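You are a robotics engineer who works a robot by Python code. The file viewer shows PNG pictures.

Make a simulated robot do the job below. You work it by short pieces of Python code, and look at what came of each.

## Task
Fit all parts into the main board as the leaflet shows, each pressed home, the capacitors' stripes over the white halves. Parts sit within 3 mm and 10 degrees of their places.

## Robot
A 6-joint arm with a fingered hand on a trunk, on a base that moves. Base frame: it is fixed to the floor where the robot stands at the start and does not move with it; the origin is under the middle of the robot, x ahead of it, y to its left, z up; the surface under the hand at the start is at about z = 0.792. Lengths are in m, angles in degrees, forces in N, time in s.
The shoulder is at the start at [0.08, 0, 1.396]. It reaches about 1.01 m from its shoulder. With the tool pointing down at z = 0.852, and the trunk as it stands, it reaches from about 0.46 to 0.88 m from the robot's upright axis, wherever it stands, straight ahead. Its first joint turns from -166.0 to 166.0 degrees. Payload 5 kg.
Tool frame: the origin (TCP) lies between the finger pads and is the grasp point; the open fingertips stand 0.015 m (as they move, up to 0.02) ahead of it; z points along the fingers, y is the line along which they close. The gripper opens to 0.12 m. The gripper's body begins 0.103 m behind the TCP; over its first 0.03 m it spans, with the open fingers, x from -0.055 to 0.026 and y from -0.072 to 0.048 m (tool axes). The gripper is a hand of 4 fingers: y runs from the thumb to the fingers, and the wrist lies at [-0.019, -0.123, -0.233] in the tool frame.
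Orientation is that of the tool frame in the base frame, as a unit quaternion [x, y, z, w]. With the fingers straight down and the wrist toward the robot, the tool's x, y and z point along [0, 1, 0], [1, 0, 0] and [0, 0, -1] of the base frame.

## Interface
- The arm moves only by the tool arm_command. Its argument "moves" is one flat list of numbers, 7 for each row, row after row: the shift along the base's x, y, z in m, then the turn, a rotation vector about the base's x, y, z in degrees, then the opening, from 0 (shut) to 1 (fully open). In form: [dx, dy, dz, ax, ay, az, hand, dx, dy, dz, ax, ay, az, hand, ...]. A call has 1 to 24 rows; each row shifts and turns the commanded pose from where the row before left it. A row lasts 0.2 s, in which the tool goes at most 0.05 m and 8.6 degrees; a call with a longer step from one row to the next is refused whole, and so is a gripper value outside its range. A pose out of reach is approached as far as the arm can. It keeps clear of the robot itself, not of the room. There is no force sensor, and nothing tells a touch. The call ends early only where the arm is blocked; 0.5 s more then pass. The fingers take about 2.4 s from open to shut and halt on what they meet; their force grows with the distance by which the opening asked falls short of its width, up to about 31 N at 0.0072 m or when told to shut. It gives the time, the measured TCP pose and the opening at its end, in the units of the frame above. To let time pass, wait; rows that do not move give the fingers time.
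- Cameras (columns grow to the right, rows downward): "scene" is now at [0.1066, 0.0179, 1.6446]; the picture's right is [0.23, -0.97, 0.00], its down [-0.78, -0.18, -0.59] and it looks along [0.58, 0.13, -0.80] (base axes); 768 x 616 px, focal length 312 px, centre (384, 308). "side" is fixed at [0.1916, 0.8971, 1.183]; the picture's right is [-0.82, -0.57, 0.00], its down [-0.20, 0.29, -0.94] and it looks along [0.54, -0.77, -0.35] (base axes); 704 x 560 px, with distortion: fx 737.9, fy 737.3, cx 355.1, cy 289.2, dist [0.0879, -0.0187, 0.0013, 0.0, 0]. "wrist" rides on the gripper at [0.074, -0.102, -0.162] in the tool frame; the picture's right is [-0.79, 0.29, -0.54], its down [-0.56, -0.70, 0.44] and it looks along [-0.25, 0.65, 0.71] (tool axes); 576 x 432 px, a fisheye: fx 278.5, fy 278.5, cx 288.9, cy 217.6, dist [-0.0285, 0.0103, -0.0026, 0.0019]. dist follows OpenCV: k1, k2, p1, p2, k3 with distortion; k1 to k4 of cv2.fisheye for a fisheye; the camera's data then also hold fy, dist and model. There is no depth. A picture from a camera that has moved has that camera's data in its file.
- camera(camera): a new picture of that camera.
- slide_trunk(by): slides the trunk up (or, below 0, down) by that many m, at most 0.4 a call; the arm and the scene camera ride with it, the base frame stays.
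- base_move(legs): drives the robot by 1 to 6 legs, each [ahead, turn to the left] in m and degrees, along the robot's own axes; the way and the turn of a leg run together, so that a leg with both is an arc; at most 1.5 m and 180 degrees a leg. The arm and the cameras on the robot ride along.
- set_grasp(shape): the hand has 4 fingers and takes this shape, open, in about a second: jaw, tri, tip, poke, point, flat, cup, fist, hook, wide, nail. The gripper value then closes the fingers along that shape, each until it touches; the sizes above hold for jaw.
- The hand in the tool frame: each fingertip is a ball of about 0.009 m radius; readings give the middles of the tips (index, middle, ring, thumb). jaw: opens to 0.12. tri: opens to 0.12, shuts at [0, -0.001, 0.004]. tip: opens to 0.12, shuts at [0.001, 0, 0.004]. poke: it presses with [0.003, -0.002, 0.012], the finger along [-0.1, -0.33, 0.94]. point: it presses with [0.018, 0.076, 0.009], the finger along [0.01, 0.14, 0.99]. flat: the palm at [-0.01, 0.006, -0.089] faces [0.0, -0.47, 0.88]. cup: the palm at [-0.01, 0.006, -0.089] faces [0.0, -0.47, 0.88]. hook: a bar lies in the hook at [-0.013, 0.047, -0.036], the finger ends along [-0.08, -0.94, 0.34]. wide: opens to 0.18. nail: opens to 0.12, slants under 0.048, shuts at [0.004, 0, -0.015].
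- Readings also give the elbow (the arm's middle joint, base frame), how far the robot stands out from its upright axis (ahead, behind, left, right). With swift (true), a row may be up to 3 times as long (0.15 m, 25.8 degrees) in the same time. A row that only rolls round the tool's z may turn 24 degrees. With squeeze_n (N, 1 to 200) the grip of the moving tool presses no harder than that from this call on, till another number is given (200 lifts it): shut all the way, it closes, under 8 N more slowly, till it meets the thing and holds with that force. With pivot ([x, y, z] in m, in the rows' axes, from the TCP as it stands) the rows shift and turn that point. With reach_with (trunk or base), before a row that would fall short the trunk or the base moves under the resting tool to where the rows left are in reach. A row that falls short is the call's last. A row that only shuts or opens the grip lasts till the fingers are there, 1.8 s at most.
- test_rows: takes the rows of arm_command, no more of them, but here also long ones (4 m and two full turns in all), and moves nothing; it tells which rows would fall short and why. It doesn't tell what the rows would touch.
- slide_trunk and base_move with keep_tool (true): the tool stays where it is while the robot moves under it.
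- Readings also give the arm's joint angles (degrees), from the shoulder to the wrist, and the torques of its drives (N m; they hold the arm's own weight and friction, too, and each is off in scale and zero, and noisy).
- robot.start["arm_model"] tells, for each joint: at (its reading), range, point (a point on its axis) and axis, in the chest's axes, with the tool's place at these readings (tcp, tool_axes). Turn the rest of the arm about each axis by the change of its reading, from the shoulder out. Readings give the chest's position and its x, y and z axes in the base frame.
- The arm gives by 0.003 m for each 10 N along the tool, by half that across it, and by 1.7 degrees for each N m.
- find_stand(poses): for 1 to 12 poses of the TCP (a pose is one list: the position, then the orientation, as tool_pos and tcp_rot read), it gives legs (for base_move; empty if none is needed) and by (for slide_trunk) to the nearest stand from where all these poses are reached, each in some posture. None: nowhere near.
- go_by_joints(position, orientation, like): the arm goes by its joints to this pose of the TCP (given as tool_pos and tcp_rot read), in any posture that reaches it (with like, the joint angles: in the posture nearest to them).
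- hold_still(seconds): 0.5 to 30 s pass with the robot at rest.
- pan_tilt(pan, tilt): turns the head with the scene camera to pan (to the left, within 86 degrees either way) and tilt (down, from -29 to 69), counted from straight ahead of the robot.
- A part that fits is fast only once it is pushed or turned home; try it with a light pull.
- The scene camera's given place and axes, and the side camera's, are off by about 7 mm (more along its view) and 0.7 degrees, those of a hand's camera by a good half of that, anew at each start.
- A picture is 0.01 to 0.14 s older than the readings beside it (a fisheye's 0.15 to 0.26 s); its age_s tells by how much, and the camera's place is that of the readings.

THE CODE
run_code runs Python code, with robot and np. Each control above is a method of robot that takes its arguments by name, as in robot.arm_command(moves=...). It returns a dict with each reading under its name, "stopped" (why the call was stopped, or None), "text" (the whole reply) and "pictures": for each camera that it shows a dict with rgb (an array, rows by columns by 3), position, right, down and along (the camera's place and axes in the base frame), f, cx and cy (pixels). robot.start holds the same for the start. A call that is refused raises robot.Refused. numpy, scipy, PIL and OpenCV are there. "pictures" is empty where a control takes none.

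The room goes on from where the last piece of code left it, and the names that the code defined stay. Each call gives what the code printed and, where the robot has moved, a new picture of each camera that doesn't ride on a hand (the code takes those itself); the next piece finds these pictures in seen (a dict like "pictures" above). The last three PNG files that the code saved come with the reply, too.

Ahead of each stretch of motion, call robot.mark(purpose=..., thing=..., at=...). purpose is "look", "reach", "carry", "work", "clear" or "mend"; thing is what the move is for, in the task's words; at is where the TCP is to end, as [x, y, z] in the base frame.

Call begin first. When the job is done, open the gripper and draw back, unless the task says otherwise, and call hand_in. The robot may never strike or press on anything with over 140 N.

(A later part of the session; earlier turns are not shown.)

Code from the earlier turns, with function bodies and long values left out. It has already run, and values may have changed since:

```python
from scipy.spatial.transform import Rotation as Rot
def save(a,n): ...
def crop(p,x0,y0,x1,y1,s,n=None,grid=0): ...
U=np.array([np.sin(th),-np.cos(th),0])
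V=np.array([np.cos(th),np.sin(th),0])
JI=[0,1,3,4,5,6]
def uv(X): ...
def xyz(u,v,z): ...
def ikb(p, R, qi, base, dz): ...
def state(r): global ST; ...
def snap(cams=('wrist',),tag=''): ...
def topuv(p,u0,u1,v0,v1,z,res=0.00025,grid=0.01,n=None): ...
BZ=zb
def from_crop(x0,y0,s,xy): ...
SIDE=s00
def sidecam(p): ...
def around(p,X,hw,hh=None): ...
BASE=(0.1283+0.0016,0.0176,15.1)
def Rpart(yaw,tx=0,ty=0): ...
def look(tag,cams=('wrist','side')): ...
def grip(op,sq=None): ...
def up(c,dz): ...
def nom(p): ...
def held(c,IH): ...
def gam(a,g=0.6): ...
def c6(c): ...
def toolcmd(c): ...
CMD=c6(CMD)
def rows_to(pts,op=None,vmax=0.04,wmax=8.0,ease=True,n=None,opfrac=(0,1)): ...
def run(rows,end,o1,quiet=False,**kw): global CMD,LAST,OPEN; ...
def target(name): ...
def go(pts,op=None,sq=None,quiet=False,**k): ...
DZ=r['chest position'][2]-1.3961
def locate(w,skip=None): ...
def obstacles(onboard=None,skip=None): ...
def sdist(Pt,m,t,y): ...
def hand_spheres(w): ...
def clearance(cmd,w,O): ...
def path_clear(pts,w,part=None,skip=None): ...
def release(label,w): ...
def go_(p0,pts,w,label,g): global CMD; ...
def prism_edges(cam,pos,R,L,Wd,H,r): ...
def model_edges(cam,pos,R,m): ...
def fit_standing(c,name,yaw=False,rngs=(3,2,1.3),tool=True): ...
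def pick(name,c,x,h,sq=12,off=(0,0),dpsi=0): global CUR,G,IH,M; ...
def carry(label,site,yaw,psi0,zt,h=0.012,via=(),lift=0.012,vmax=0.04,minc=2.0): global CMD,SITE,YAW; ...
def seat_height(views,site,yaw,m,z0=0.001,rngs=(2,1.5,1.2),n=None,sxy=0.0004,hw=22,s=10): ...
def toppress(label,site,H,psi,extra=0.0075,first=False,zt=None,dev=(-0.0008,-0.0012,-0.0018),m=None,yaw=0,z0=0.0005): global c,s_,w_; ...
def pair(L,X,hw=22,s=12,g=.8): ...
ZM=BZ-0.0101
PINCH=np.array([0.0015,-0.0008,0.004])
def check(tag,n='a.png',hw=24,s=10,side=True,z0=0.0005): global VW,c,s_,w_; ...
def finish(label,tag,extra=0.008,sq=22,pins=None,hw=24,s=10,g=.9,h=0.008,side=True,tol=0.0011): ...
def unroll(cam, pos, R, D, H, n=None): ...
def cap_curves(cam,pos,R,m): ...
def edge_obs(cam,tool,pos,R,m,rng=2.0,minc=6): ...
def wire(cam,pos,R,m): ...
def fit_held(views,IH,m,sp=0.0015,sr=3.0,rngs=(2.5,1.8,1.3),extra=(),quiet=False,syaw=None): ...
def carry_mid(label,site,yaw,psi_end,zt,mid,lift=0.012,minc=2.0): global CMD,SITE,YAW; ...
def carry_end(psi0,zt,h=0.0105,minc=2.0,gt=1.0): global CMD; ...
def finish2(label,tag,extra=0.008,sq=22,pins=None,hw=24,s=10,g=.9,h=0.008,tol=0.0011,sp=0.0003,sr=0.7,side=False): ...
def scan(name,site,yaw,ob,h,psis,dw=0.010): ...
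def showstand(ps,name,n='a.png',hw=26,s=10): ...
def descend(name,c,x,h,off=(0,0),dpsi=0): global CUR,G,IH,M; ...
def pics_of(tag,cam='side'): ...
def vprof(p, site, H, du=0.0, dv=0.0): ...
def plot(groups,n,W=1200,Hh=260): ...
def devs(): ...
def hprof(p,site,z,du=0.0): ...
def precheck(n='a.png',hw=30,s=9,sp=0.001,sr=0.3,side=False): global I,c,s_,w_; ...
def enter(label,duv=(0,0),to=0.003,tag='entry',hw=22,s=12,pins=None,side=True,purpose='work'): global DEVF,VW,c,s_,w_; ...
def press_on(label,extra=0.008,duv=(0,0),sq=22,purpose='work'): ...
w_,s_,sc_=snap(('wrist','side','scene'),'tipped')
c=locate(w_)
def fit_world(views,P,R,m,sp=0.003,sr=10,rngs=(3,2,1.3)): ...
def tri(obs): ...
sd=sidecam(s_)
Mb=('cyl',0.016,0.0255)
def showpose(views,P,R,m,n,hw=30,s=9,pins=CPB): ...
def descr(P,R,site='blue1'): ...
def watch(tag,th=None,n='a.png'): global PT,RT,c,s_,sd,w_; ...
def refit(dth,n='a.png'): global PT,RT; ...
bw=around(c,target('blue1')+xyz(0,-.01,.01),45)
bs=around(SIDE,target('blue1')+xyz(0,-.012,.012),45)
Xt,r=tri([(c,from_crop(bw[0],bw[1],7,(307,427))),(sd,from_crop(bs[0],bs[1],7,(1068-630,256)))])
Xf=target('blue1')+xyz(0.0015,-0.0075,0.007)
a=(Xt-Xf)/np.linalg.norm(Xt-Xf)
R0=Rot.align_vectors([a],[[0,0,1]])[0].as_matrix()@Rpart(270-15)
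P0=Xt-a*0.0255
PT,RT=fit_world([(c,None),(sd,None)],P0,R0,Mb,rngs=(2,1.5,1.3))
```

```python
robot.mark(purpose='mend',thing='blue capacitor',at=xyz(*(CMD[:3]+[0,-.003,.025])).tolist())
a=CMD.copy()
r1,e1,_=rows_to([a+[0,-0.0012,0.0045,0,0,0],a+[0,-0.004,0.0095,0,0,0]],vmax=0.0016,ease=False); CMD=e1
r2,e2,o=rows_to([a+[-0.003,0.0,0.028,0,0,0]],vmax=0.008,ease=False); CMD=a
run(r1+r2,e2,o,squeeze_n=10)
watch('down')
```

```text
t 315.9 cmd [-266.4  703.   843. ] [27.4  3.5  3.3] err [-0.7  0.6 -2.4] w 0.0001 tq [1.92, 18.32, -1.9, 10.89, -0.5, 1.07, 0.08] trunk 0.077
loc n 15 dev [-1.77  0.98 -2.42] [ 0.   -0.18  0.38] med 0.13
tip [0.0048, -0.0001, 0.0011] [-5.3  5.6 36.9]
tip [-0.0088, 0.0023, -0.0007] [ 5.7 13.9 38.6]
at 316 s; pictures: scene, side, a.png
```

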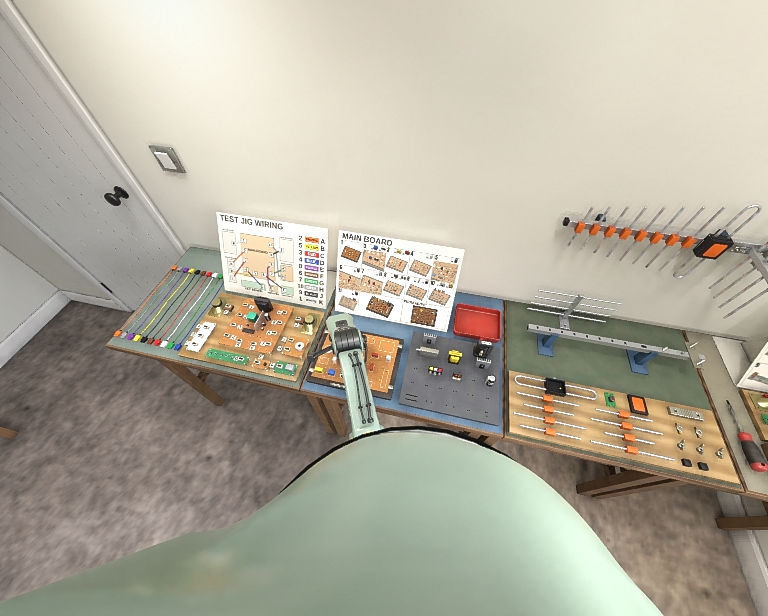

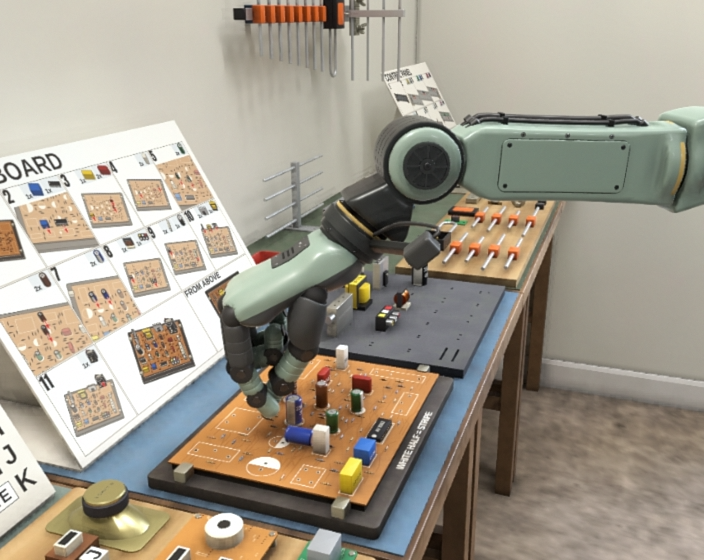

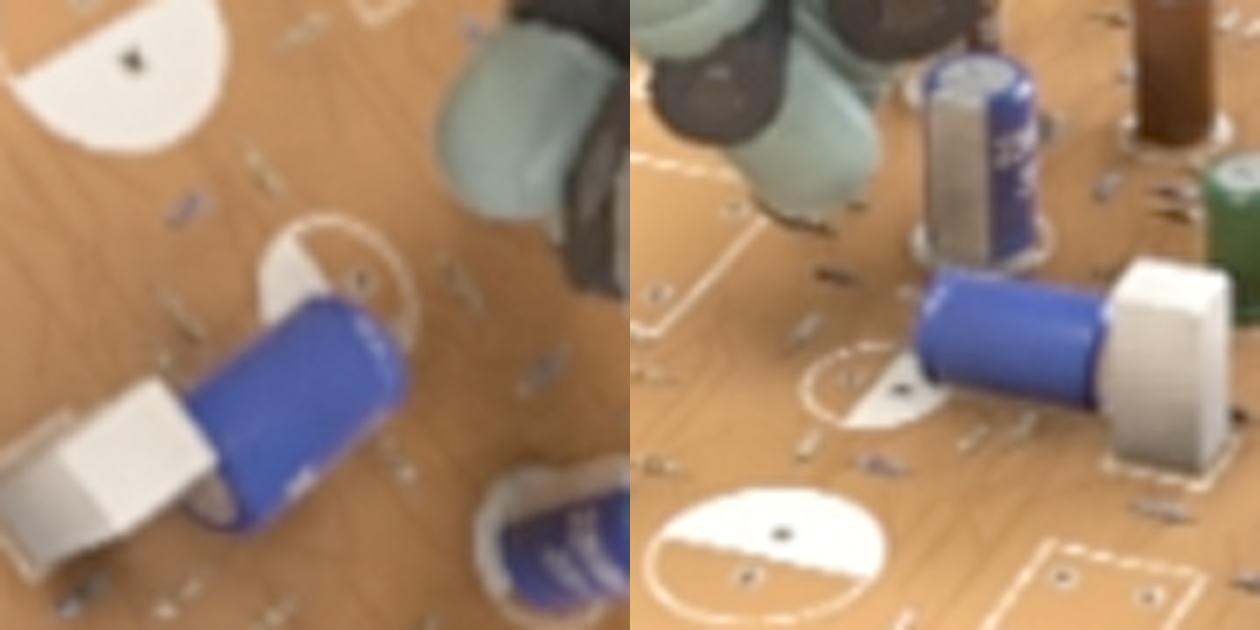

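```python
w2,s2=snap(('wrist','side'),'lying'); print(ST['time_s']); c=locate(w2); sd=sidecam(s2)
a=xyz(0.17,-0.985,0); a/=np.linalg.norm(a)
def lyingR(az,roll):
    # az: direction of the axis from -V toward +U; roll: turn of the stripe from straight down about the axis
    a=xyz(np.sin(np.radians(az)),-np.cos(np.radians(az)),0); x=Rot.from_rotvec(np.radians(roll)*a).apply([0,0,-1.]); return np.stack([x,np.cross(a,x),a],1)
P0=target('blue1')+xyz(0.004,-0.0115,0.008)
PT,RT=fit_world([(c,None),(sd,None)],P0,lyingR(10,0),Mb,rngs=(3,2,1.5,1.3)); descr(PT,RT); showpose([c,sd],PT,RT,Mb,'a.png',hw=27,s=10)
save(np.hstack([gam(crop(p,*around(cm,PT,27),10),.6) for p,cm in((w_,c),(w2,c))]),'b.png')
```

```text
316.4
loc n 15 dev [-1.76  0.98 -2.43] [-0.   -0.18  0.38] med 0.13
[20, 22] [ 3.6  2.4 -1.1] [ 1.3 -0.6 -8.1]
foot [ 4.7 -7.2  7.2] axis [ 0.033 -0.999 -0.019] tilt 91.1 stripe dir [-0.02  0.02 -1.  ]
 pin [ 4.6 -7.1  3.4] [ 4.4 -1.1  3.5]
 pin [ 4.8 -7.3 10.9] [ 4.6 -1.3 11. ]
 lowest rim -0.8
at 316 s; pictures: a.png, b.png
```

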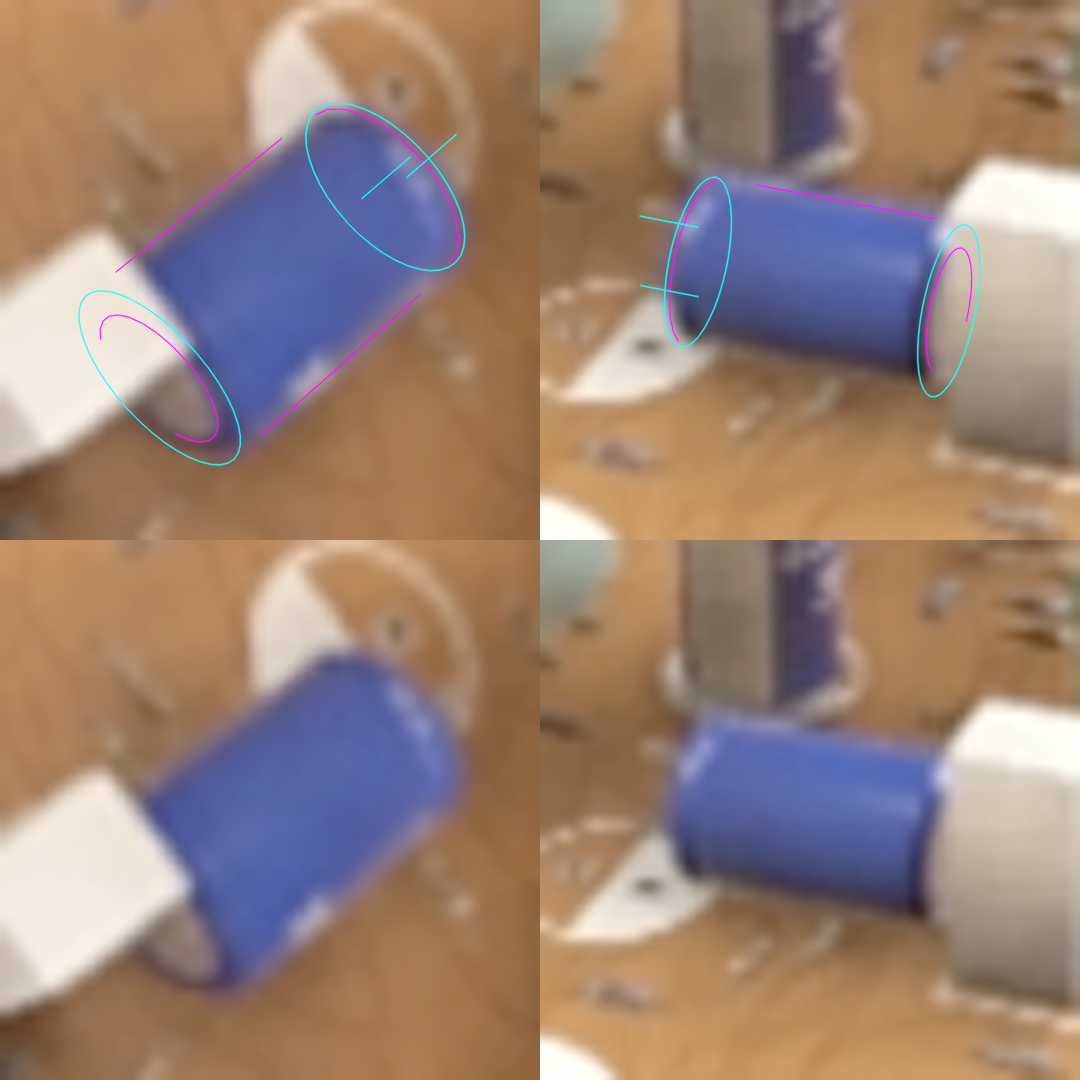

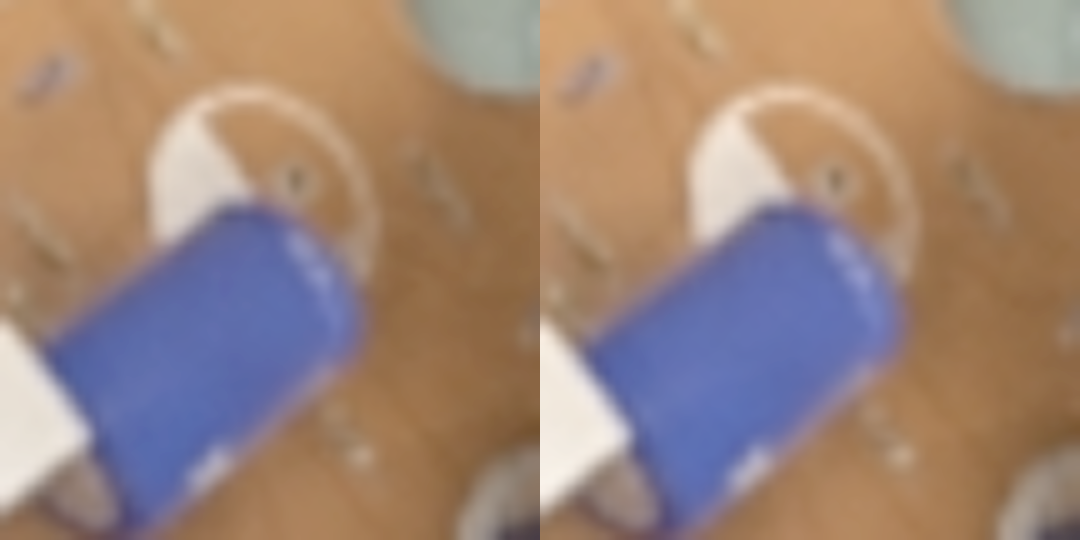

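```python
print(JI)
def hs_full(w):
    S_=hand_spheres(w).tolist()
    S_+=[[x,y,z,.014] for x in(-.046,-.02,.012) for y in(-.05,-.02,.01,.035) for z in(-.105,-.13)]+[[-.036,.05,-.075,.012],[-.014,.05,-.075,.012]]
    S_+=[[.074,-.102,-.17,.03],[-.019,-.123,-.233,.055],[-.019,-.08,-.17,.045]]
    return np.array(S_)
def clr(cmd,w,O,floor=BZ):
    tp,tR=toolcmd(c6(cmd)); S_=hs_full(w); Pt=uv(tp+S_[:,:3]@tR.T)
    ds=sorted([(round(float((sdist(Pt,m,t,y)-S_[:,3]).min()*1e3),1),k) for k,m,t,y in O])[:2]
    return ds,round(float((Pt[15:,2]-S_[15:,3]-floor).min()*1e3),1)
def cmd_at(X,psi,tx,ty,off=PINCH):
    cm=np.array([0,0,0,psi,tx,ty],float); cm[:3]=uv(X-toolcmd(cm)[1]@np.array(off)); return cm
O=obstacles(skip='blueB'); F0=target('blue1')+xyz(0.0053,-0.0077,0.008)
for psi in(90,-90):
  for s in(0.013,0.017):
    for al in(0,20,30,40,50):
        g=cmd_at(F0-V*s+[0,0,.001],psi,al,0); p=cmd_at(target('blue1')+[0,0,s+.002],psi,al-90,0)
        print(psi,s,al,'pick',clr(g,.021,O)[0],'place',clr(p,.012,O),clr(p,.019,O)[0][0])
```

```text
[0, 1, 3, 4, 5, 6]
90 0.013 0 pick [(3.3, 'blueA'), (5.0, 'greenA')] place ([(2.7, 'blueA'), (29.3, 'whiteB')], -60.5) (-0.2, 'blueA')
90 0.013 20 pick [(-0.1, 'greenA'), (8.5, 'blueA')] place ([(2.6, 'blueA'), (29.1, 'whiteB')], -12.3) (-0.4, 'blueA')
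90 0.013 30 pick [(-3.1, 'greenA'), (9.1, 'blueA')] place ([(2.1, 'blueA'), (29.1, 'whiteB')], -1.7) (-0.7, 'blueA')
90 0.013 40 pick [(-6.1, 'greenA'), (9.0, 'whiteB')] place ([(1.1, 'blueA'), (29.2, 'whiteB')], 4.9) (-1.4, 'blueA')
90 0.013 50 pick [(-9.0, 'greenA'), (8.5, 'whiteB')] place ([(0.2, 'blueA'), (29.2, 'whiteB')], 5.0) (-2.4, 'blueA')
90 0.017 0 pick [(1.1, 'greenA'), (6.4, 'whiteB')] place ([(2.7, 'blueA'), (29.3, 'whiteB')], -56.5) (-0.2, 'blueA')
90 0.017 20 pick [(-3.0, 'greenA'), (6.7, 'whiteB')] place ([(2.6, 'blueA'), (29.1, 'whiteB')], -8.3) (-0.4, 'blueA')
90 0.017 30 pick [(-5.3, 'greenA'), (6.6, 'whiteB')] place ([(2.2, 'blueA'), (29.1, 'whiteB')], 2.3) (-0.7, 'blueA')
90 0.017 40 pick [(-7.0, 'greenA'), (6.3, 'whiteB')] place ([(1.9, 'blueA'), (29.2, 'whiteB')], 8.9) (-1.2, 'blueA')
90 0.017 50 pick [(-9.1, 'greenA'), (6.2, 'whiteB')] place ([(1.6, 'blueA'), (29.2, 'whiteB')], 9.0) (-1.5, 'blueA')
-90 0.013 0 pick [(3.2, 'blueA'), (4.6, 'greenA')] place ([(-0.2, 'blueA'), (28.1, 'greenA')], -87.5) (-3.1, 'blueA')
-90 0.013 20 pick [(0.1, 'greenA'), (7.8, 'blueA')] place ([(-0.3, 'blueA'), (28.2, 'brownB')], -23.6) (-3.2, 'blueA')
-90 0.013 30 pick [(-2.6, 'greenA'), (6.9, 'whiteB')] place ([(-1.0, 'blueA'), (28.1, 'brownB')], 7.3) (-3.6, 'blueA')
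-90 0.013 40 pick [(-5.1, 'greenA'), (0.0, 'relay')] place ([(-1.8, 'blueA'), (28.6, 'greenA')], 7.1) (-4.3, 'blueA')
-90 0.013 50 pick [(-10.8, 'relay'), (-7.2, 'greenA')] place ([(-2.8, 'blueA'), (28.8, 'greenA')], 7.0) (-5.5, 'blueA')
-90 0.017 0 pick [(0.6, 'greenA'), (4.7, 'whiteB')] place ([(-0.2, 'blueA'), (28.1, 'greenA')], -83.5) (-3.1, 'blueA')
-90 0.017 20 pick [(-3.6, 'greenA'), (4.7, 'whiteB')] place ([(-0.3, 'blueA'), (28.4, 'greenA')], -19.6) (-3.2, 'blueA')
-90 0.017 30 pick [(-6.1, 'greenA'), (4.2, 'whiteB')] place ([(-1.0, 'blueA'), (28.5, 'greenA')], 11.3) (-3.6, 'blueA')
-90 0.017 40 pick [(-8.6, 'greenA'), (0.0, 'relay')] place ([(-1.5, 'blueA'), (28.6, 'greenA')], 11.1) (-4.1, 'blueA')
-90 0.017 50 pick [(-10.8, 'relay'), (-10.5, 'greenA')] place ([(-1.5, 'blueA'), (28.8, 'greenA')], 11.0) (-4.5, 'blueA')
at 316 s; pictures: none, as the robot has not moved
```

```python
print([ (j['range'],round(j['at'],1)) for j in robot.start['arm_model']['joints']] if 'joints' in robot.start['arm_model'] else robot.start['arm_model'])
def ikpath(pts,q=None):
    q=np.array(ST['joint angles'],float) if q is None else q; Pn=np.array([CMD]+[c6(p) for p in pts]); out=[]
    for a,b in zip(Pn[:-1],Pn[1:]):
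        n=int(max(np.linalg.norm(b[3:]-a[3:])/10,np.linalg.norm(b[:3]-a[:3])/.05))+1; em=0; mx=0
        for t in np.linspace(0,1,n+1)[1:]:
            q1,e=ikb(*toolcmd(a+(b-a)*t),q,BASE,DZ); em=max(em,e); mx=max(mx,abs(q1-q).max()); q=q1
        out.append((round(em,4),round(mx),q.round(0)[JI].astype(int).tolist()))
    return out
def lean(psi,al):
    # tilt that leans the hand toward its own +x side by al degrees
    return al*np.sin(np.radians(psi)),-al*np.cos(np.radians(psi))
g1=cmd_at(F0-V*.013+[0,0,.003],88,0,0); pl=cmd_at(target('blue1')+[0,0,.022],90,-22,0)
for psi in(0,30,60,90):
    X=xyz(0.06,0.605,ZM+.009); l=cmd_at(X,psi,0,0); g2=cmd_at(X,psi,*lean(psi,68))
    print(psi,ikpath([g1,l,g2,pl]))
    print('   ',clr(g2,.025,obstacles(skip='blueB'),ZM))
save(topuv(sidecam(s2),-.12,.28,.50,.72,ZM,res=0.0004),'a.png')
```

```text
{'at': [-36.57, 33.26, 0.0, 99.29, -21.37, -100.6, 26.52], 'range': [[-164.0, 164.0], [-66.0, 124.0], [0.0, 0.0], [2.0, 147.0], [-164.0, 164.0], [-115.0, 115.0], [-172.0, 172.0]], 'point': [[0.0799, -0.0002, 0.1051], [0.0799, -0.0002, 0.0001], [0.1337, 0.0398, -0.102], [0.2852, 0.1522, -0.3191], [0.3706, 0.2155, -0.2741], [0.5073, 0.3169, -0.1177], [0.5494, 0.317, -0.1737]], 'axis': [[0.0001, 0.0001, -1.0], [0.5958, -0.8032, 0.0], [0.0, 0.0, 0.0], [0.5958, -0.8032, 0.0], [0.5916, 0.4388, 0.6763], [0.3569, -0.8948, 0.2684], [0.6017, 0.0004, -0.7987]], 'slides': [False, False, False, False, False, False, False], 'tcp': [0.6302, 0.3365, -0.3508], 'tool_axes': [[-0.0003, 1.0, 0.0003], [1.0, 0.0003, -0.0001], [-0.0001, 0.0003, -1.0]]}
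Traceback (most recent call last):
  File "code6", line 5, in ikb
    return ik(Rb.T@(p-np.array([base[0],base[1],0])),Rb.T@R,qi,np.array([0,0,1.3961+dz]))
  File "code5", line 19, in ik
    s=least_squares(f,x0,bounds=(RNG[JI,0],RNG[JI,1]),xtol=1e-6,ftol=1e-8,x_scale=50,max_nfev=40)
  File "code5", line 16, in f
    q=np.zeros(7); q[JI]=x; pp,RR=fk(q,chest)
                                  ~~^^^^^^^^^
  File "code5", line 9, in fk
    pts.append(R@PT[i]+t+chest)
               ~^~~~~~
ValueError: matmul: Input operand 1 does not have enough dimensions (has 0, gufunc core with signature (n?,k),(k,m?)->(n?,m?) requires 1)
at 316 s; pictures: none, as the robot has not moved
```

```python
CPOS,CROT=PT,RT
import types,dis
used={}
def gl(code):
    s={i.argval for i in dis.get_instructions(code) if i.opname=='LOAD_GLOBAL'}
    for k in code.co_consts:
        if isinstance(k,types.CodeType): s|=gl(k)
    return s
for n,f in list(globals().items()):
    if isinstance(f,types.FunctionType) and f.__code__.co_filename.startswith('code'):
        for g_ in gl(f.__code__): used.setdefault(g_,[]).append(n)
mine=['PT','RT','G_','A','B_','L','O','a','l','X','F0','P0','R0','I0','I','r','t','x','p','g','s','z','b','tri','plot','scan','lean','clr','watch','sd','bw','bs','Xt','Xf','Mb','VP','cP','IE','ob','ob2','vs','n','ps','bx','g1','g2','pl','psi','al','nm','other','tag','site','du','dv','descend','enter','devs','refit','descr','showpose','hprof','vprof','pics_of','k','f','w2','s2','IH0','IH1','i']
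print({k:used[k] for k in mine if k in used})
```

```text
{'PT': ['fk', 'refit'], 'RT': ['refit'], 'R0': ['fk'], 'I': ['precheck'], 'tri': ['BA'], 'sd': ['refit'], 'Mb': ['refit'], 'devs': ['precheck'], 'descr': ['refit'], 'showpose': ['refit']}
at 316 s; pictures: none, as the robot has not moved
```

```python
am=robot.start['arm_model']; PT=np.array(am['point']); R0=np.array(am['tool_axes']).T; del refit
print(np.abs(R0-R0.T).max())
q=np.array(ST['joint angles']); print(ikb(*toolcmd(CMD),q,BASE,DZ),q)
g1=cmd_at(F0-V*.013+[0,0,.003],88,0,0); pl=cmd_at(target('blue1')+[0,0,.022],90,-22,0)
for psi in(0,30,60,90):
    X=xyz(0.06,0.605,ZM+.009); l=cmd_at(X,psi,0,0); g2=cmd_at(X,psi,*lean(psi,68))
    print(psi,ikpath([g1,l,g2,pl]))
    print('   ',clr(g2,.025,obstacles(skip='blueB'),ZM))
save(topuv(sidecam(s2),-.12,.28,.50,.72,ZM,res=0.0004),'a.png')
```

```text
0.00039999999999999996
(array([-2.72502382e+01,  6.56784093e+00,  0.00000000e+00,  8.69340775e+01,
        1.34254608e+00, -5.18803623e+01, -7.24581404e-02]), np.float64(3.5362859086993564e-14)) [-27.2   7.1   0.   85.9   1.5 -51.5  -0.5]
0 [(np.float64(0.0), 13, [-18, 19, 67, 36, -75, -76]), (np.float64(0.0), 9, [13, -14, 104, 10, -54, -16]), (np.float64(0.0), 16, [-32, -3, 70, -76, -77, 33]), (np.float64(0.0293), 29, [-15, 49, 12, 43, -74, -84])]
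    ([(24.7, 'av'), (44.9, 'whiteA')], -23.0)
30 [(np.float64(0.0), 13, [-18, 19, 67, 36, -75, -76]), (np.float64(0.0), 9, [22, -8, 98, 31, -69, -58]), (np.float64(0.0), 28, [-23, -19, 85, -91, -42, 31]), (np.float64(0.0293), 34, [-15, 49, 12, 43, -74, -84])]
    ([(44.1, 'av'), (77.5, 'choke')], -23.0)
60 [(np.float64(0.0), 13, [-18, 19, 67, 36, -75, -76]), (np.float64(0.0), 7, [24, 1, 89, 37, -87, -85]), (np.float64(0.0764), 25, [15, -24, 92, 88, -23, -172]), (np.float64(0.0293), 42, [-15, 49, 12, 43, -74, -84])]
    ([(54.8, 'av'), (85.8, 'choke')], -23.0)
90 [(np.float64(0.0), 13, [-18, 19, 67, 36, -75, -76]), (np.float64(0.0), 6, [22, 10, 78, 35, -101, -109]), (np.float64(0.1432), 14, [39, -14, 88, 71, -73, -172]), (np.float64(0.0293), 37, [-15, 49, 12, 43, -74, -84])]
    ([(65.9, 'av'), (75.2, 'choke')], -23.0)
at 316 s; pictures: a.png
```

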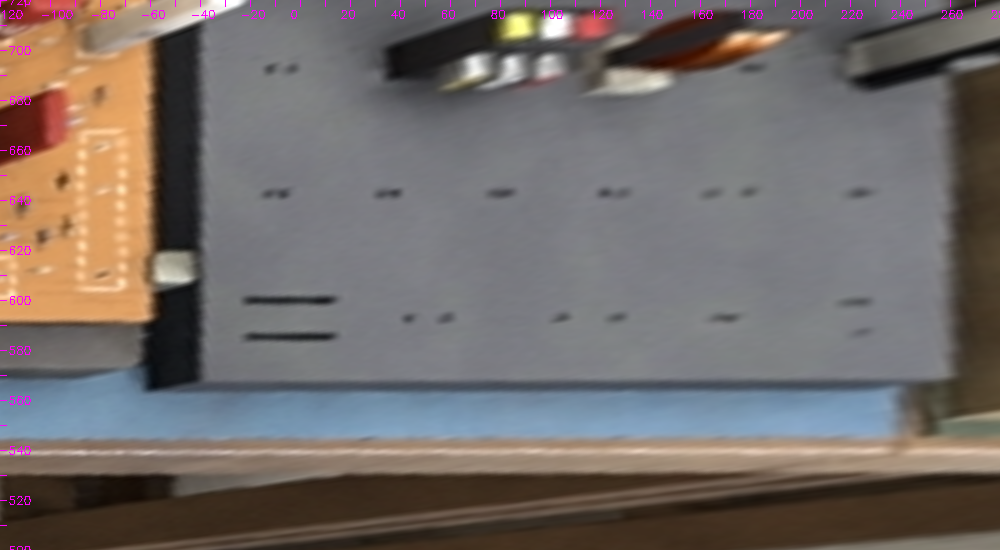

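```python
X=xyz(0.125,0.612,ZM+.009); l=cmd_at(X,-2,0,0); g2=cmd_at(X,-2,*lean(-2,60)); pf=cmd_at(xyz(0.1254,0.643,ZM+.02),-4,*lean(-4,-30))
print(ikpath([g1,l,g2,pf])); Oa=obstacles(skip='blueB'); print(clr(g2,.026,Oa,ZM),clr(pf,.012,Oa,ZM),clr(pf,.023,Oa,ZM))
g1=cmd_at(F0-V*.013+[0,0,.0035],88,0,0); dv=np.array([-0.0015,0.0,-0.002]); g1[:3]-=dv
hv=up(g1,0.025); mid=(CMD+hv)/2; mid[2]=0.850
print(g1,path_clear([mid,hv,g1],0.026,skip='blueB'),path_clear([mid,hv],0.026,skip='blueB'),clr(g1+np.r_[dv,0,0,0],.021,Oa))
robot.mark(purpose='mend',thing='blue capacitor',at=xyz(*g1[:3]).tolist())
go([mid,hv],op=0.022/0.12,vmax=0.02,opfrac=(0.0,0.6))
w_,s_=look('lying hover'); c=locate(w_); sd=sidecam(s_); devs(); print(ST['fingertips'])
CPOS,CROT=fit_world([(c,c),(sd,c)],F0,lyingR(2,0),Mb,sp=0.001,sr=3,rngs=(2,1.5,1.3)); descr(CPOS,CROT); showpose([c,sd],CPOS,CROT,Mb,'a.png',hw=30,s=9)
```

```text
[(np.float64(0.0), 13, [-18, 19, 67, 36, -75, -76]), (np.float64(0.0), 8, [24, -10, 101, 16, -56, -27]), (np.float64(0.0), 15, [-17, -7, 80, -72, -64, 27]), (np.float64(0.0), 15, [38, 1, 83, 45, -70, -34])]
([(14.2, 'av'), (23.7, 'choke')], 1.3) ([(6.4, 'choke'), (23.8, 'big')], 10.2) ([(2.1, 'choke'), (23.8, 'big')], 10.2)
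[-0.26102246  0.67694188  0.82015897 88.          0.          0.        ] (np.float64(4.5), 'blueA') (np.float64(12.3), 'blueA') ([(4.5, 'greenA'), (4.8, 'blueA')], 2.5)
t 318.6 cmd [-261.   676.9  845.2] [88.  0.  0.] err [ 0.2 -1.5 -1.9] w 0.0201 tq [2.03, 22.08, -2.11, 9.8, 0.71, -0.19, 0.08] trunk 0.077
loc n 11 dev [-1.3  -0.66 -1.92] [ 0.21 -0.14  0.21] med 0.15
dev now [ 0.1 -1.5 -1.8] [-1.3 -0.7 -1.9]
[[0.0007, 0.0207, 0.0046], [-0.0106, -0.0042, -0.0559], [-0.0326, -0.0088, -0.065], [0.0001, -0.0212, 0.0035]]
[30, 24] [ 0.1  0.6 -1.5] [-0.1  1.1 -1.7]
foot [ 5.2 -7.5  6.2] axis [ 0.006 -1.     0.019] tilt 88.9 stripe dir [-0.   -0.02 -1.  ]
 pin [ 5.2 -7.6  2.4] [ 5.1 -1.6  2.3]
 pin [ 5.2 -7.4  9.9] [ 5.2 -1.4  9.8]
 lowest rim -1.8
at 319 s; pictures: scene, side, a.png
```

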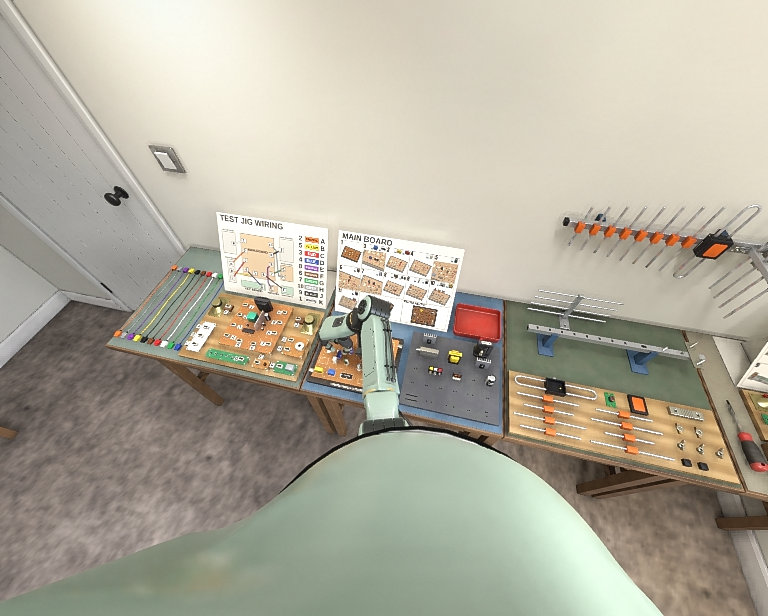

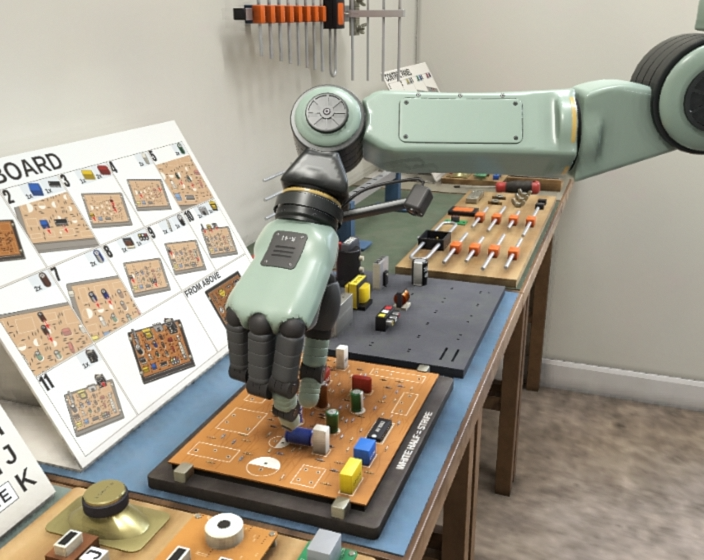

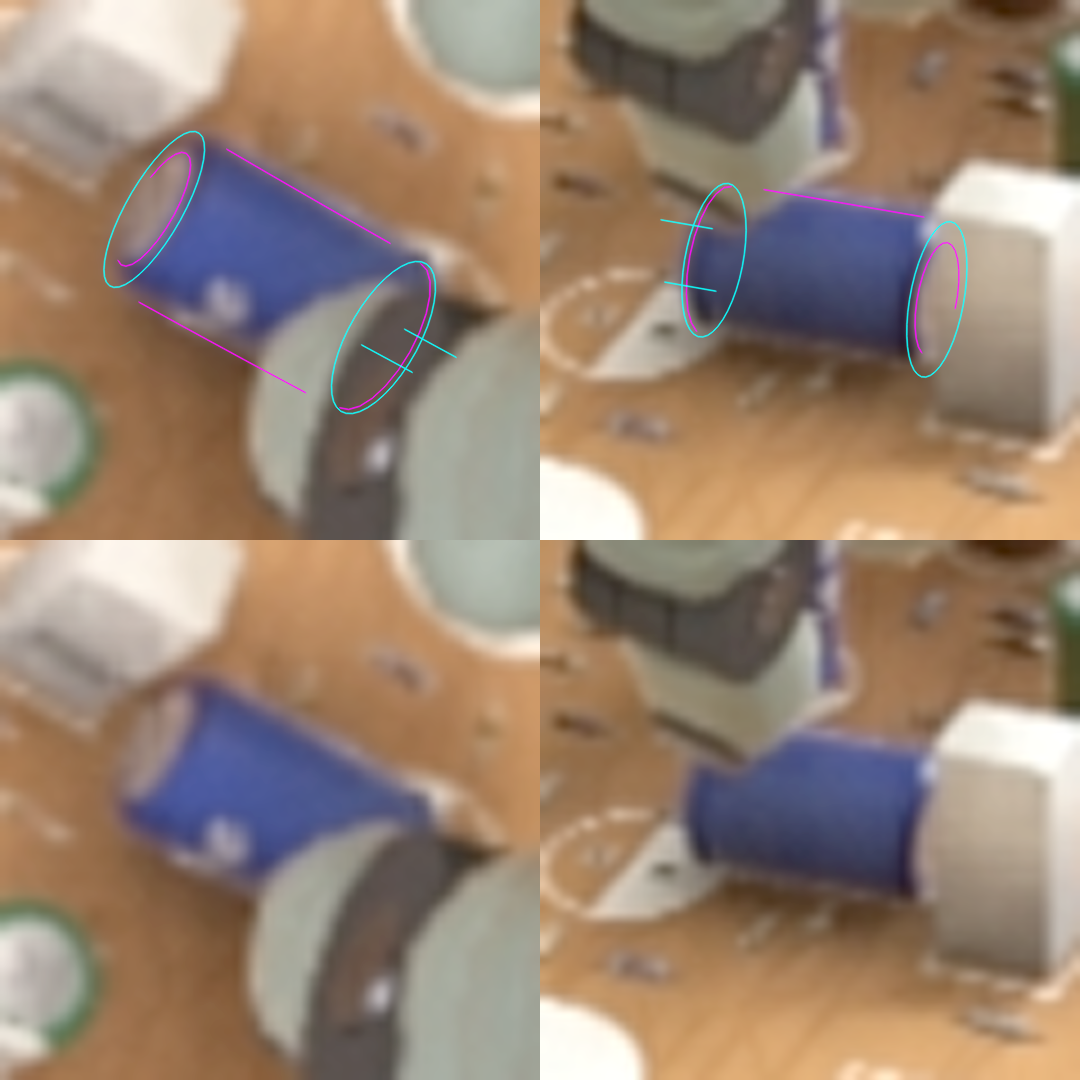

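```python
g1=g1+[-0.0002,0.0004,-0.0002,0,0,0]
go([up(g1,0.006),g1],vmax=0.008); grip(0,7); print(ST['fingertips'])
tp,tR=toolcmd(g1+np.r_[dv,0,0,0]); IH=(tR.T@(F0-tp),tR.T@lyingR(1,0)); M=Mb; print(IH[0]*1e3)
a=CMD.copy(); r1,e1,_=rows_to([up(a,0.012)],vmax=0.006,ease=False); CMD=e1; r2,e2,o=rows_to([up(a,0.036)],vmax=0.012,ease=False); CMD=a; run(r1+r2,e2,o)
w_,s_=look('lying held'); c=locate(w_); sd=sidecam(s_); print(ST['fingertips']); VW=[(c,c),(sd,c)]
showpose([c,sd],*held(c,IH),Mb,'a.png',hw=30,s=9)
```

```text
t 320.4 cmd [-261.2  677.3  820. ] [88.  0.  0.] err [-0.8  0.1 -2.4] w 0.0203 tq [2.5, 21.21, -1.96, 10.07, 0.62, -0.08, -0.03] trunk 0.077
t 321.7 cmd [-261.2  677.3  820. ] [88.  0.  0.] err [-0.6 -0.1 -2.4] w 0.0104 tq [2.51, 21.24, -1.76, 9.94, 0.58, -0.27, 0.07] trunk 0.077
[[0.0026, 0.0138, 0.0056], [-0.0114, -0.0047, -0.0627], [-0.0327, -0.0082, -0.0727], [-0.0002, -0.0163, 0.0043]]
[-11.09930432  -0.56014451   7.3       ]
t 323.0 cmd [-261.2  677.3  856. ] [88.  0.  0.] err [-1.6 -1.4 -2.6] w 0.0098 tq [2.31, 22.41, -1.85, 10.11, 0.8, -0.17, 0.07] trunk 0.077
loc n 15 dev [-1.31 -0.63 -1.98] [ 0.02 -0.15  0.12] med 0.18
[[0.0026, 0.0138, 0.0056], [-0.0111, -0.003, -0.0688], [-0.0332, -0.0052, -0.0784], [0.0002, -0.0148, 0.0044]]
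at 323 s; pictures: scene, side, a.png
```

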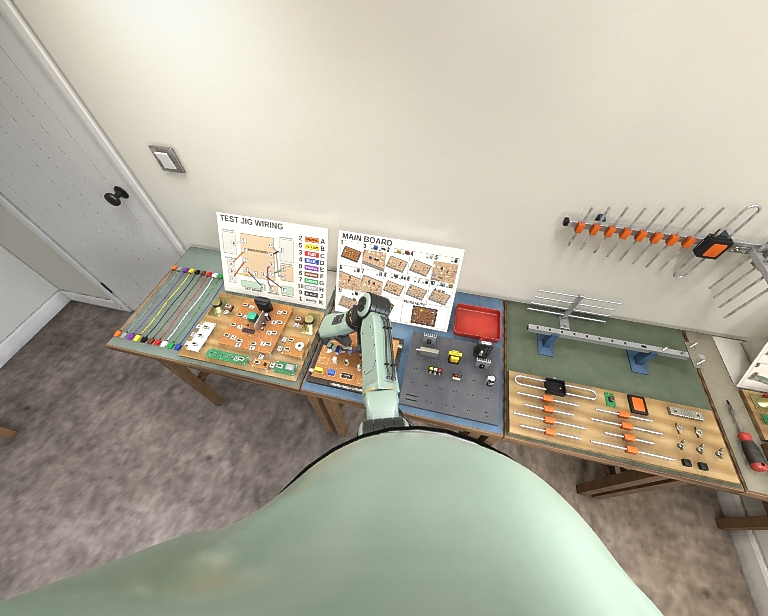

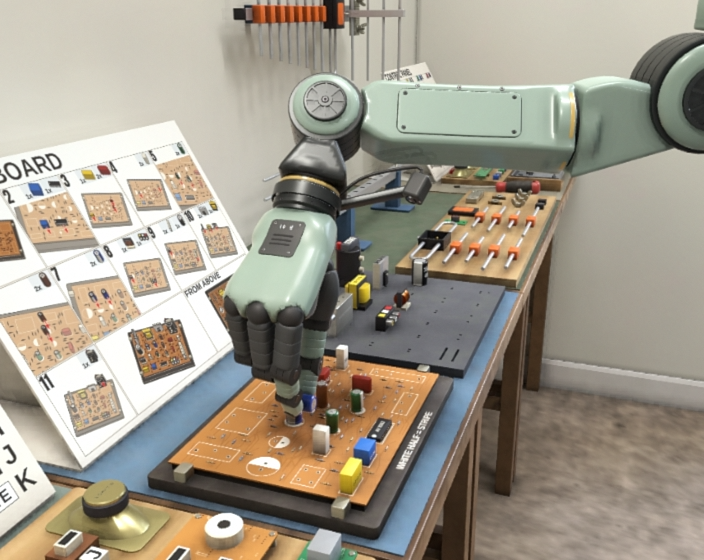

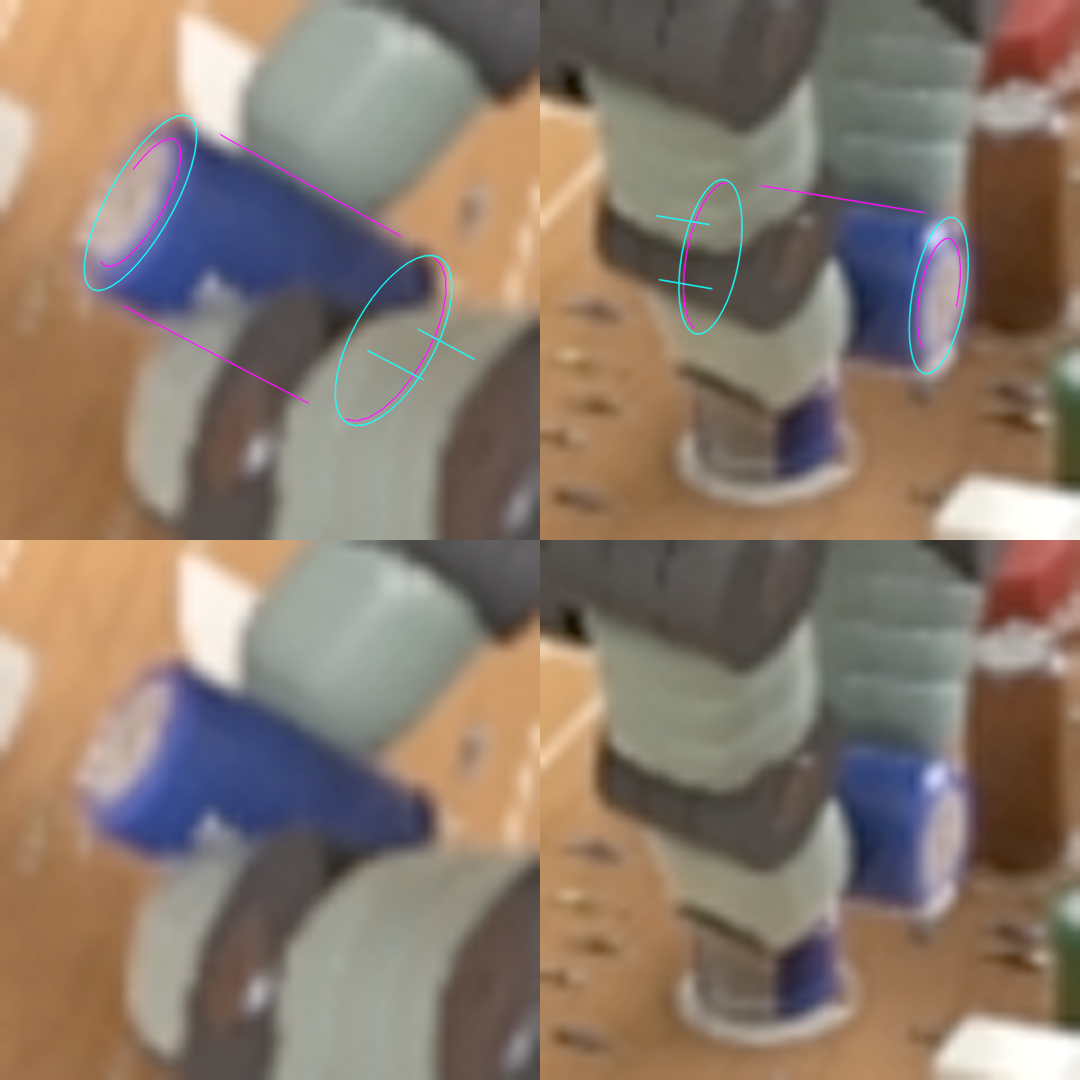

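```python
dv=np.array([-0.0013,-0.0003,-0.0018])
l=cmd_at(xyz(0.128,0.613,ZM+.0108),-2,0,0); l[:3]-=dv
p2=l.copy(); p2[:2]+=[-0.02,0.003]; p2[2]=0.84; pm=CMD+(l-CMD)*0.55; pm[2]=0.856
print(path_clear([pm,p2,up(l,0.012)],0.03,skip='blueB'))
robot.mark(purpose='mend',thing='blue capacitor',at=xyz(*l[:3]).tolist())
a=CMD.copy(); r1,e1,_=rows_to([pm,p2,up(l,0.014)]); CMD=e1; r2,e2,o=rows_to([up(l,0.003),l],vmax=0.004,ease=False); CMD=a; run(r1+r2,e2,o)
w_,s_=look('laid'); c=locate(w_); sd=sidecam(s_); devs(); print(ST['fingertips'],'tool over mat',(uv(c['tp'])[2]-ZM)*1e3)
showpose([c,sd],*held(c,IH),Mb,'a.png',hw=30,s=9)
```

```text
(np.float64(15.6), 'brownA')
t 327.1 cmd [130.8 614.  809.2] [-2.  0.  0.] err [-1.1  0.5 -1.6] w 0.0098 tq [1.87, 10.37, -2.0, 10.47, -0.04, 0.63, 0.12] trunk 0.077
loc n 15 dev [-2.07  1.1  -0.51] [-0.11 -0.    0.11] med 0.09
dev now [-1.2  0.3 -1.6] [-2.1  1.1 -0.5]
[[0.0026, 0.0138, 0.0056], [-0.0111, -0.003, -0.0688], [-0.0332, -0.0052, -0.0784], [0.0002, -0.0148, 0.0044]] tool over mat 16.093396175833274
at 328 s; pictures: scene, side, a.png
```

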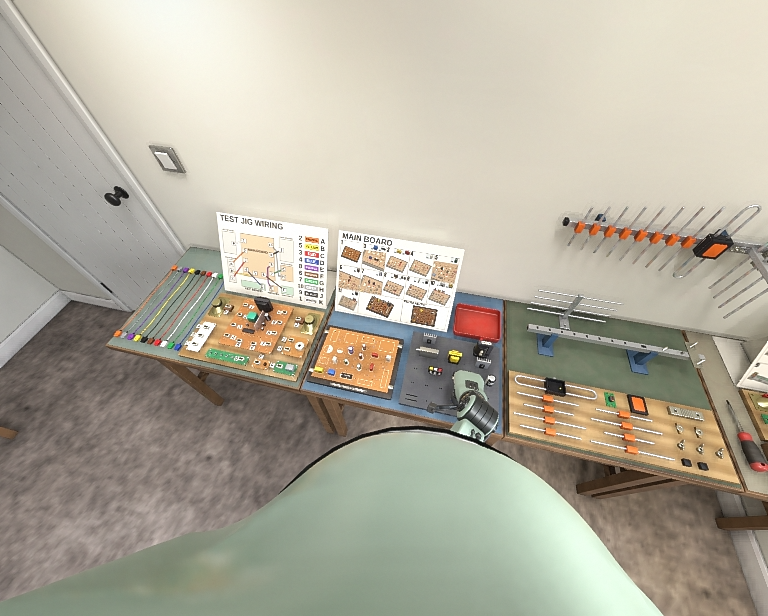

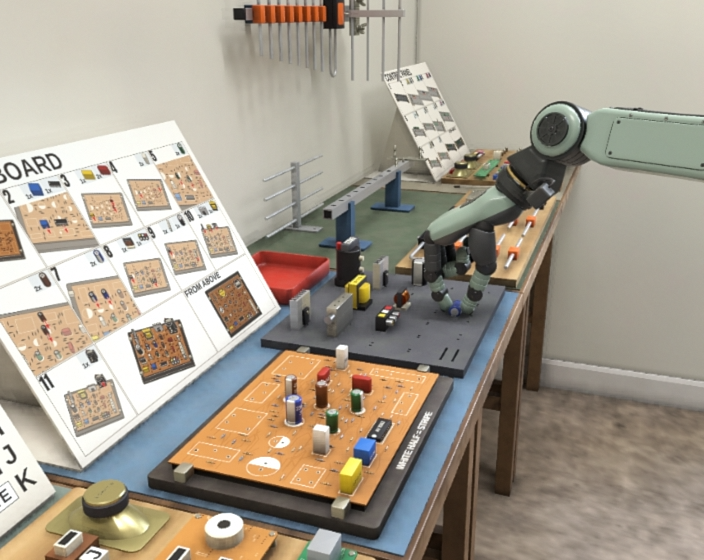

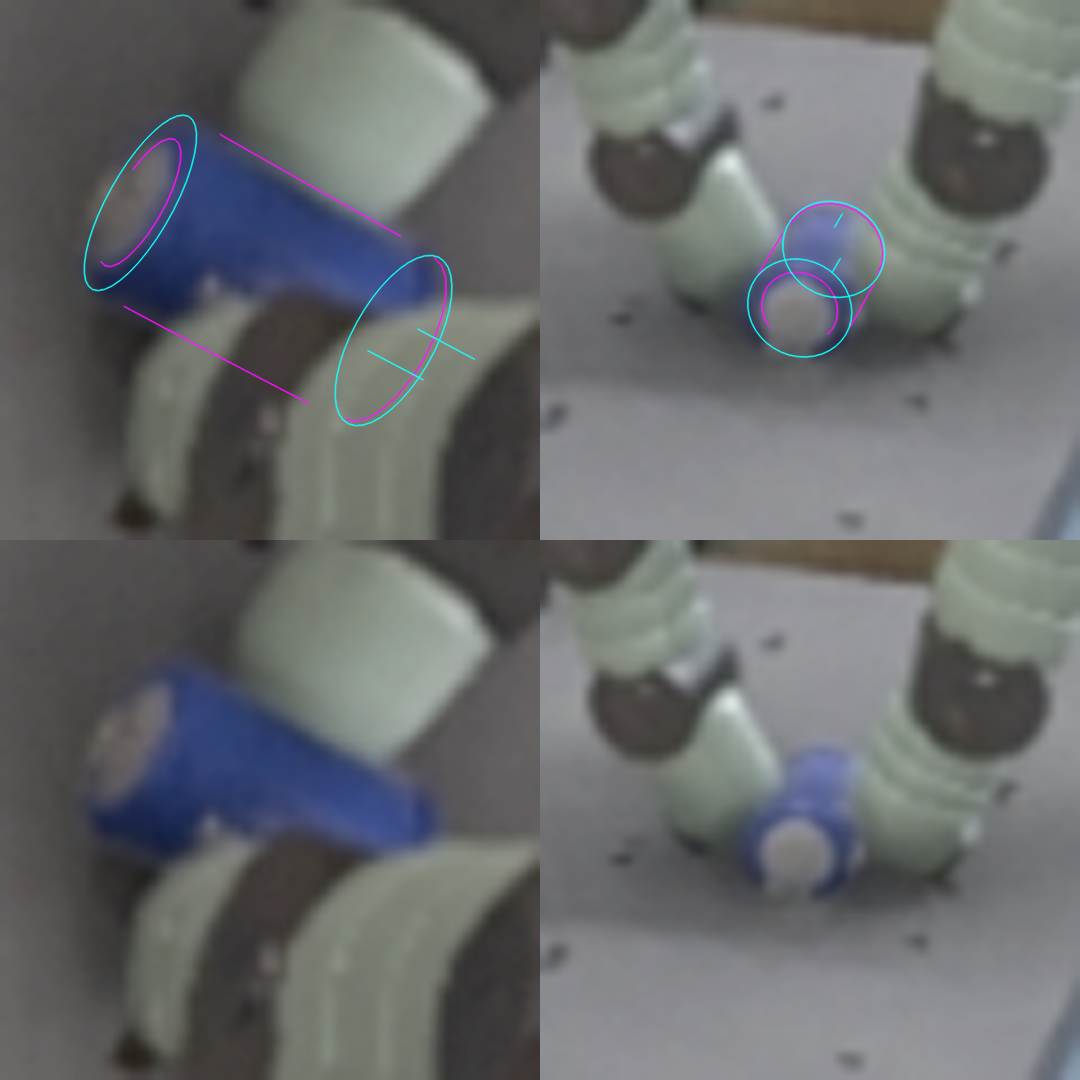

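```python
FL,RL=held(c,IH); FL[2]=ZM+0.008; RL=lyingR(-90+1,0)
dv=np.array([-0.0017,0.0007,-0.0010])
go([up(CMD,-0.001)],vmax=0.002,ease=False,quiet=True); grip(0.026/0.12)
Xp=FL+RL[:,2]*0.019
pts=[]
for al,h,f in((0,.0145,.2),(20,.015,.5),(40,.0145,.8),(60,.0125,1)):
    X=FL+RL[:,2]*(0.0125+f*0.0065); X[2]=ZM+h; cm=cmd_at(X,-3,*lean(-3,al)); cm[:3]-=dv; pts.append(cm)
print([clr(p+np.r_[dv,0,0,0],.026,Oa,ZM) for p in pts]); print(ikpath(pts))
robot.mark(purpose='mend',thing='blue capacitor',at=xyz(*pts[-1][:3]).tolist())
go(pts,vmax=0.01,wmax=7)
w_,s_=look('tilted'); c=locate(w_); sd=sidecam(s_); devs(); print(ST['fingertips'],ST['joint angles'])
showpose([c,sd],FL,RL,Mb,'a.png',hw=33,s=8); save(gam(w_['rgb'],.8),'b.png')
```

```text
t 329.5 cmd [130.8 614.  808.2] [-2.  0.  0.] err [-1.1 -0.5 -1.5] w 0.0295 tq [2.23, 8.99, -1.81, 9.58, -0.23, 0.4, -0.01] trunk 0.077
[([(24.6, 'choke'), (49.4, 'av')], 5.5), ([(23.6, 'choke'), (39.2, 'av')], 6.5), ([(22.1, 'choke'), (25.6, 'av')], 6.5), ([(13.3, 'av'), (23.1, 'choke')], 4.8)]
[(np.float64(0.0), 2, [24, -10, 102, 15, -57, -25]), (np.float64(0.0), 11, [8, -13, 103, -16, -51, -6]), (np.float64(0.0), 11, [-7, -12, 96, -48, -56, 14]), (np.float64(0.0), 9, [-18, -7, 81, -71, -66, 27])]
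t 331.9 cmd [119.9 614.1 809.4] [ -3.   -3.1 -59.9] err [-3.  -0.1 -2. ] w 0.0262 tq [2.53, 10.86, -1.93, 10.12, -2.17, -0.65, 0.03] trunk 0.077
no board
dev now [-2.9  0.  -1.8] [-2.3 -0.  -1.3]
[[0.0014, 0.0225, 0.0048], [-0.0119, -0.0054, -0.0562], [-0.0333, -0.0083, -0.066], [-0.0002, -0.0227, 0.0038]] [-18.0, -6.3, 0.0, 80.0, -70.8, -65.6, 27.2]
at 332 s; pictures: scene, side, a.png, b.png
```

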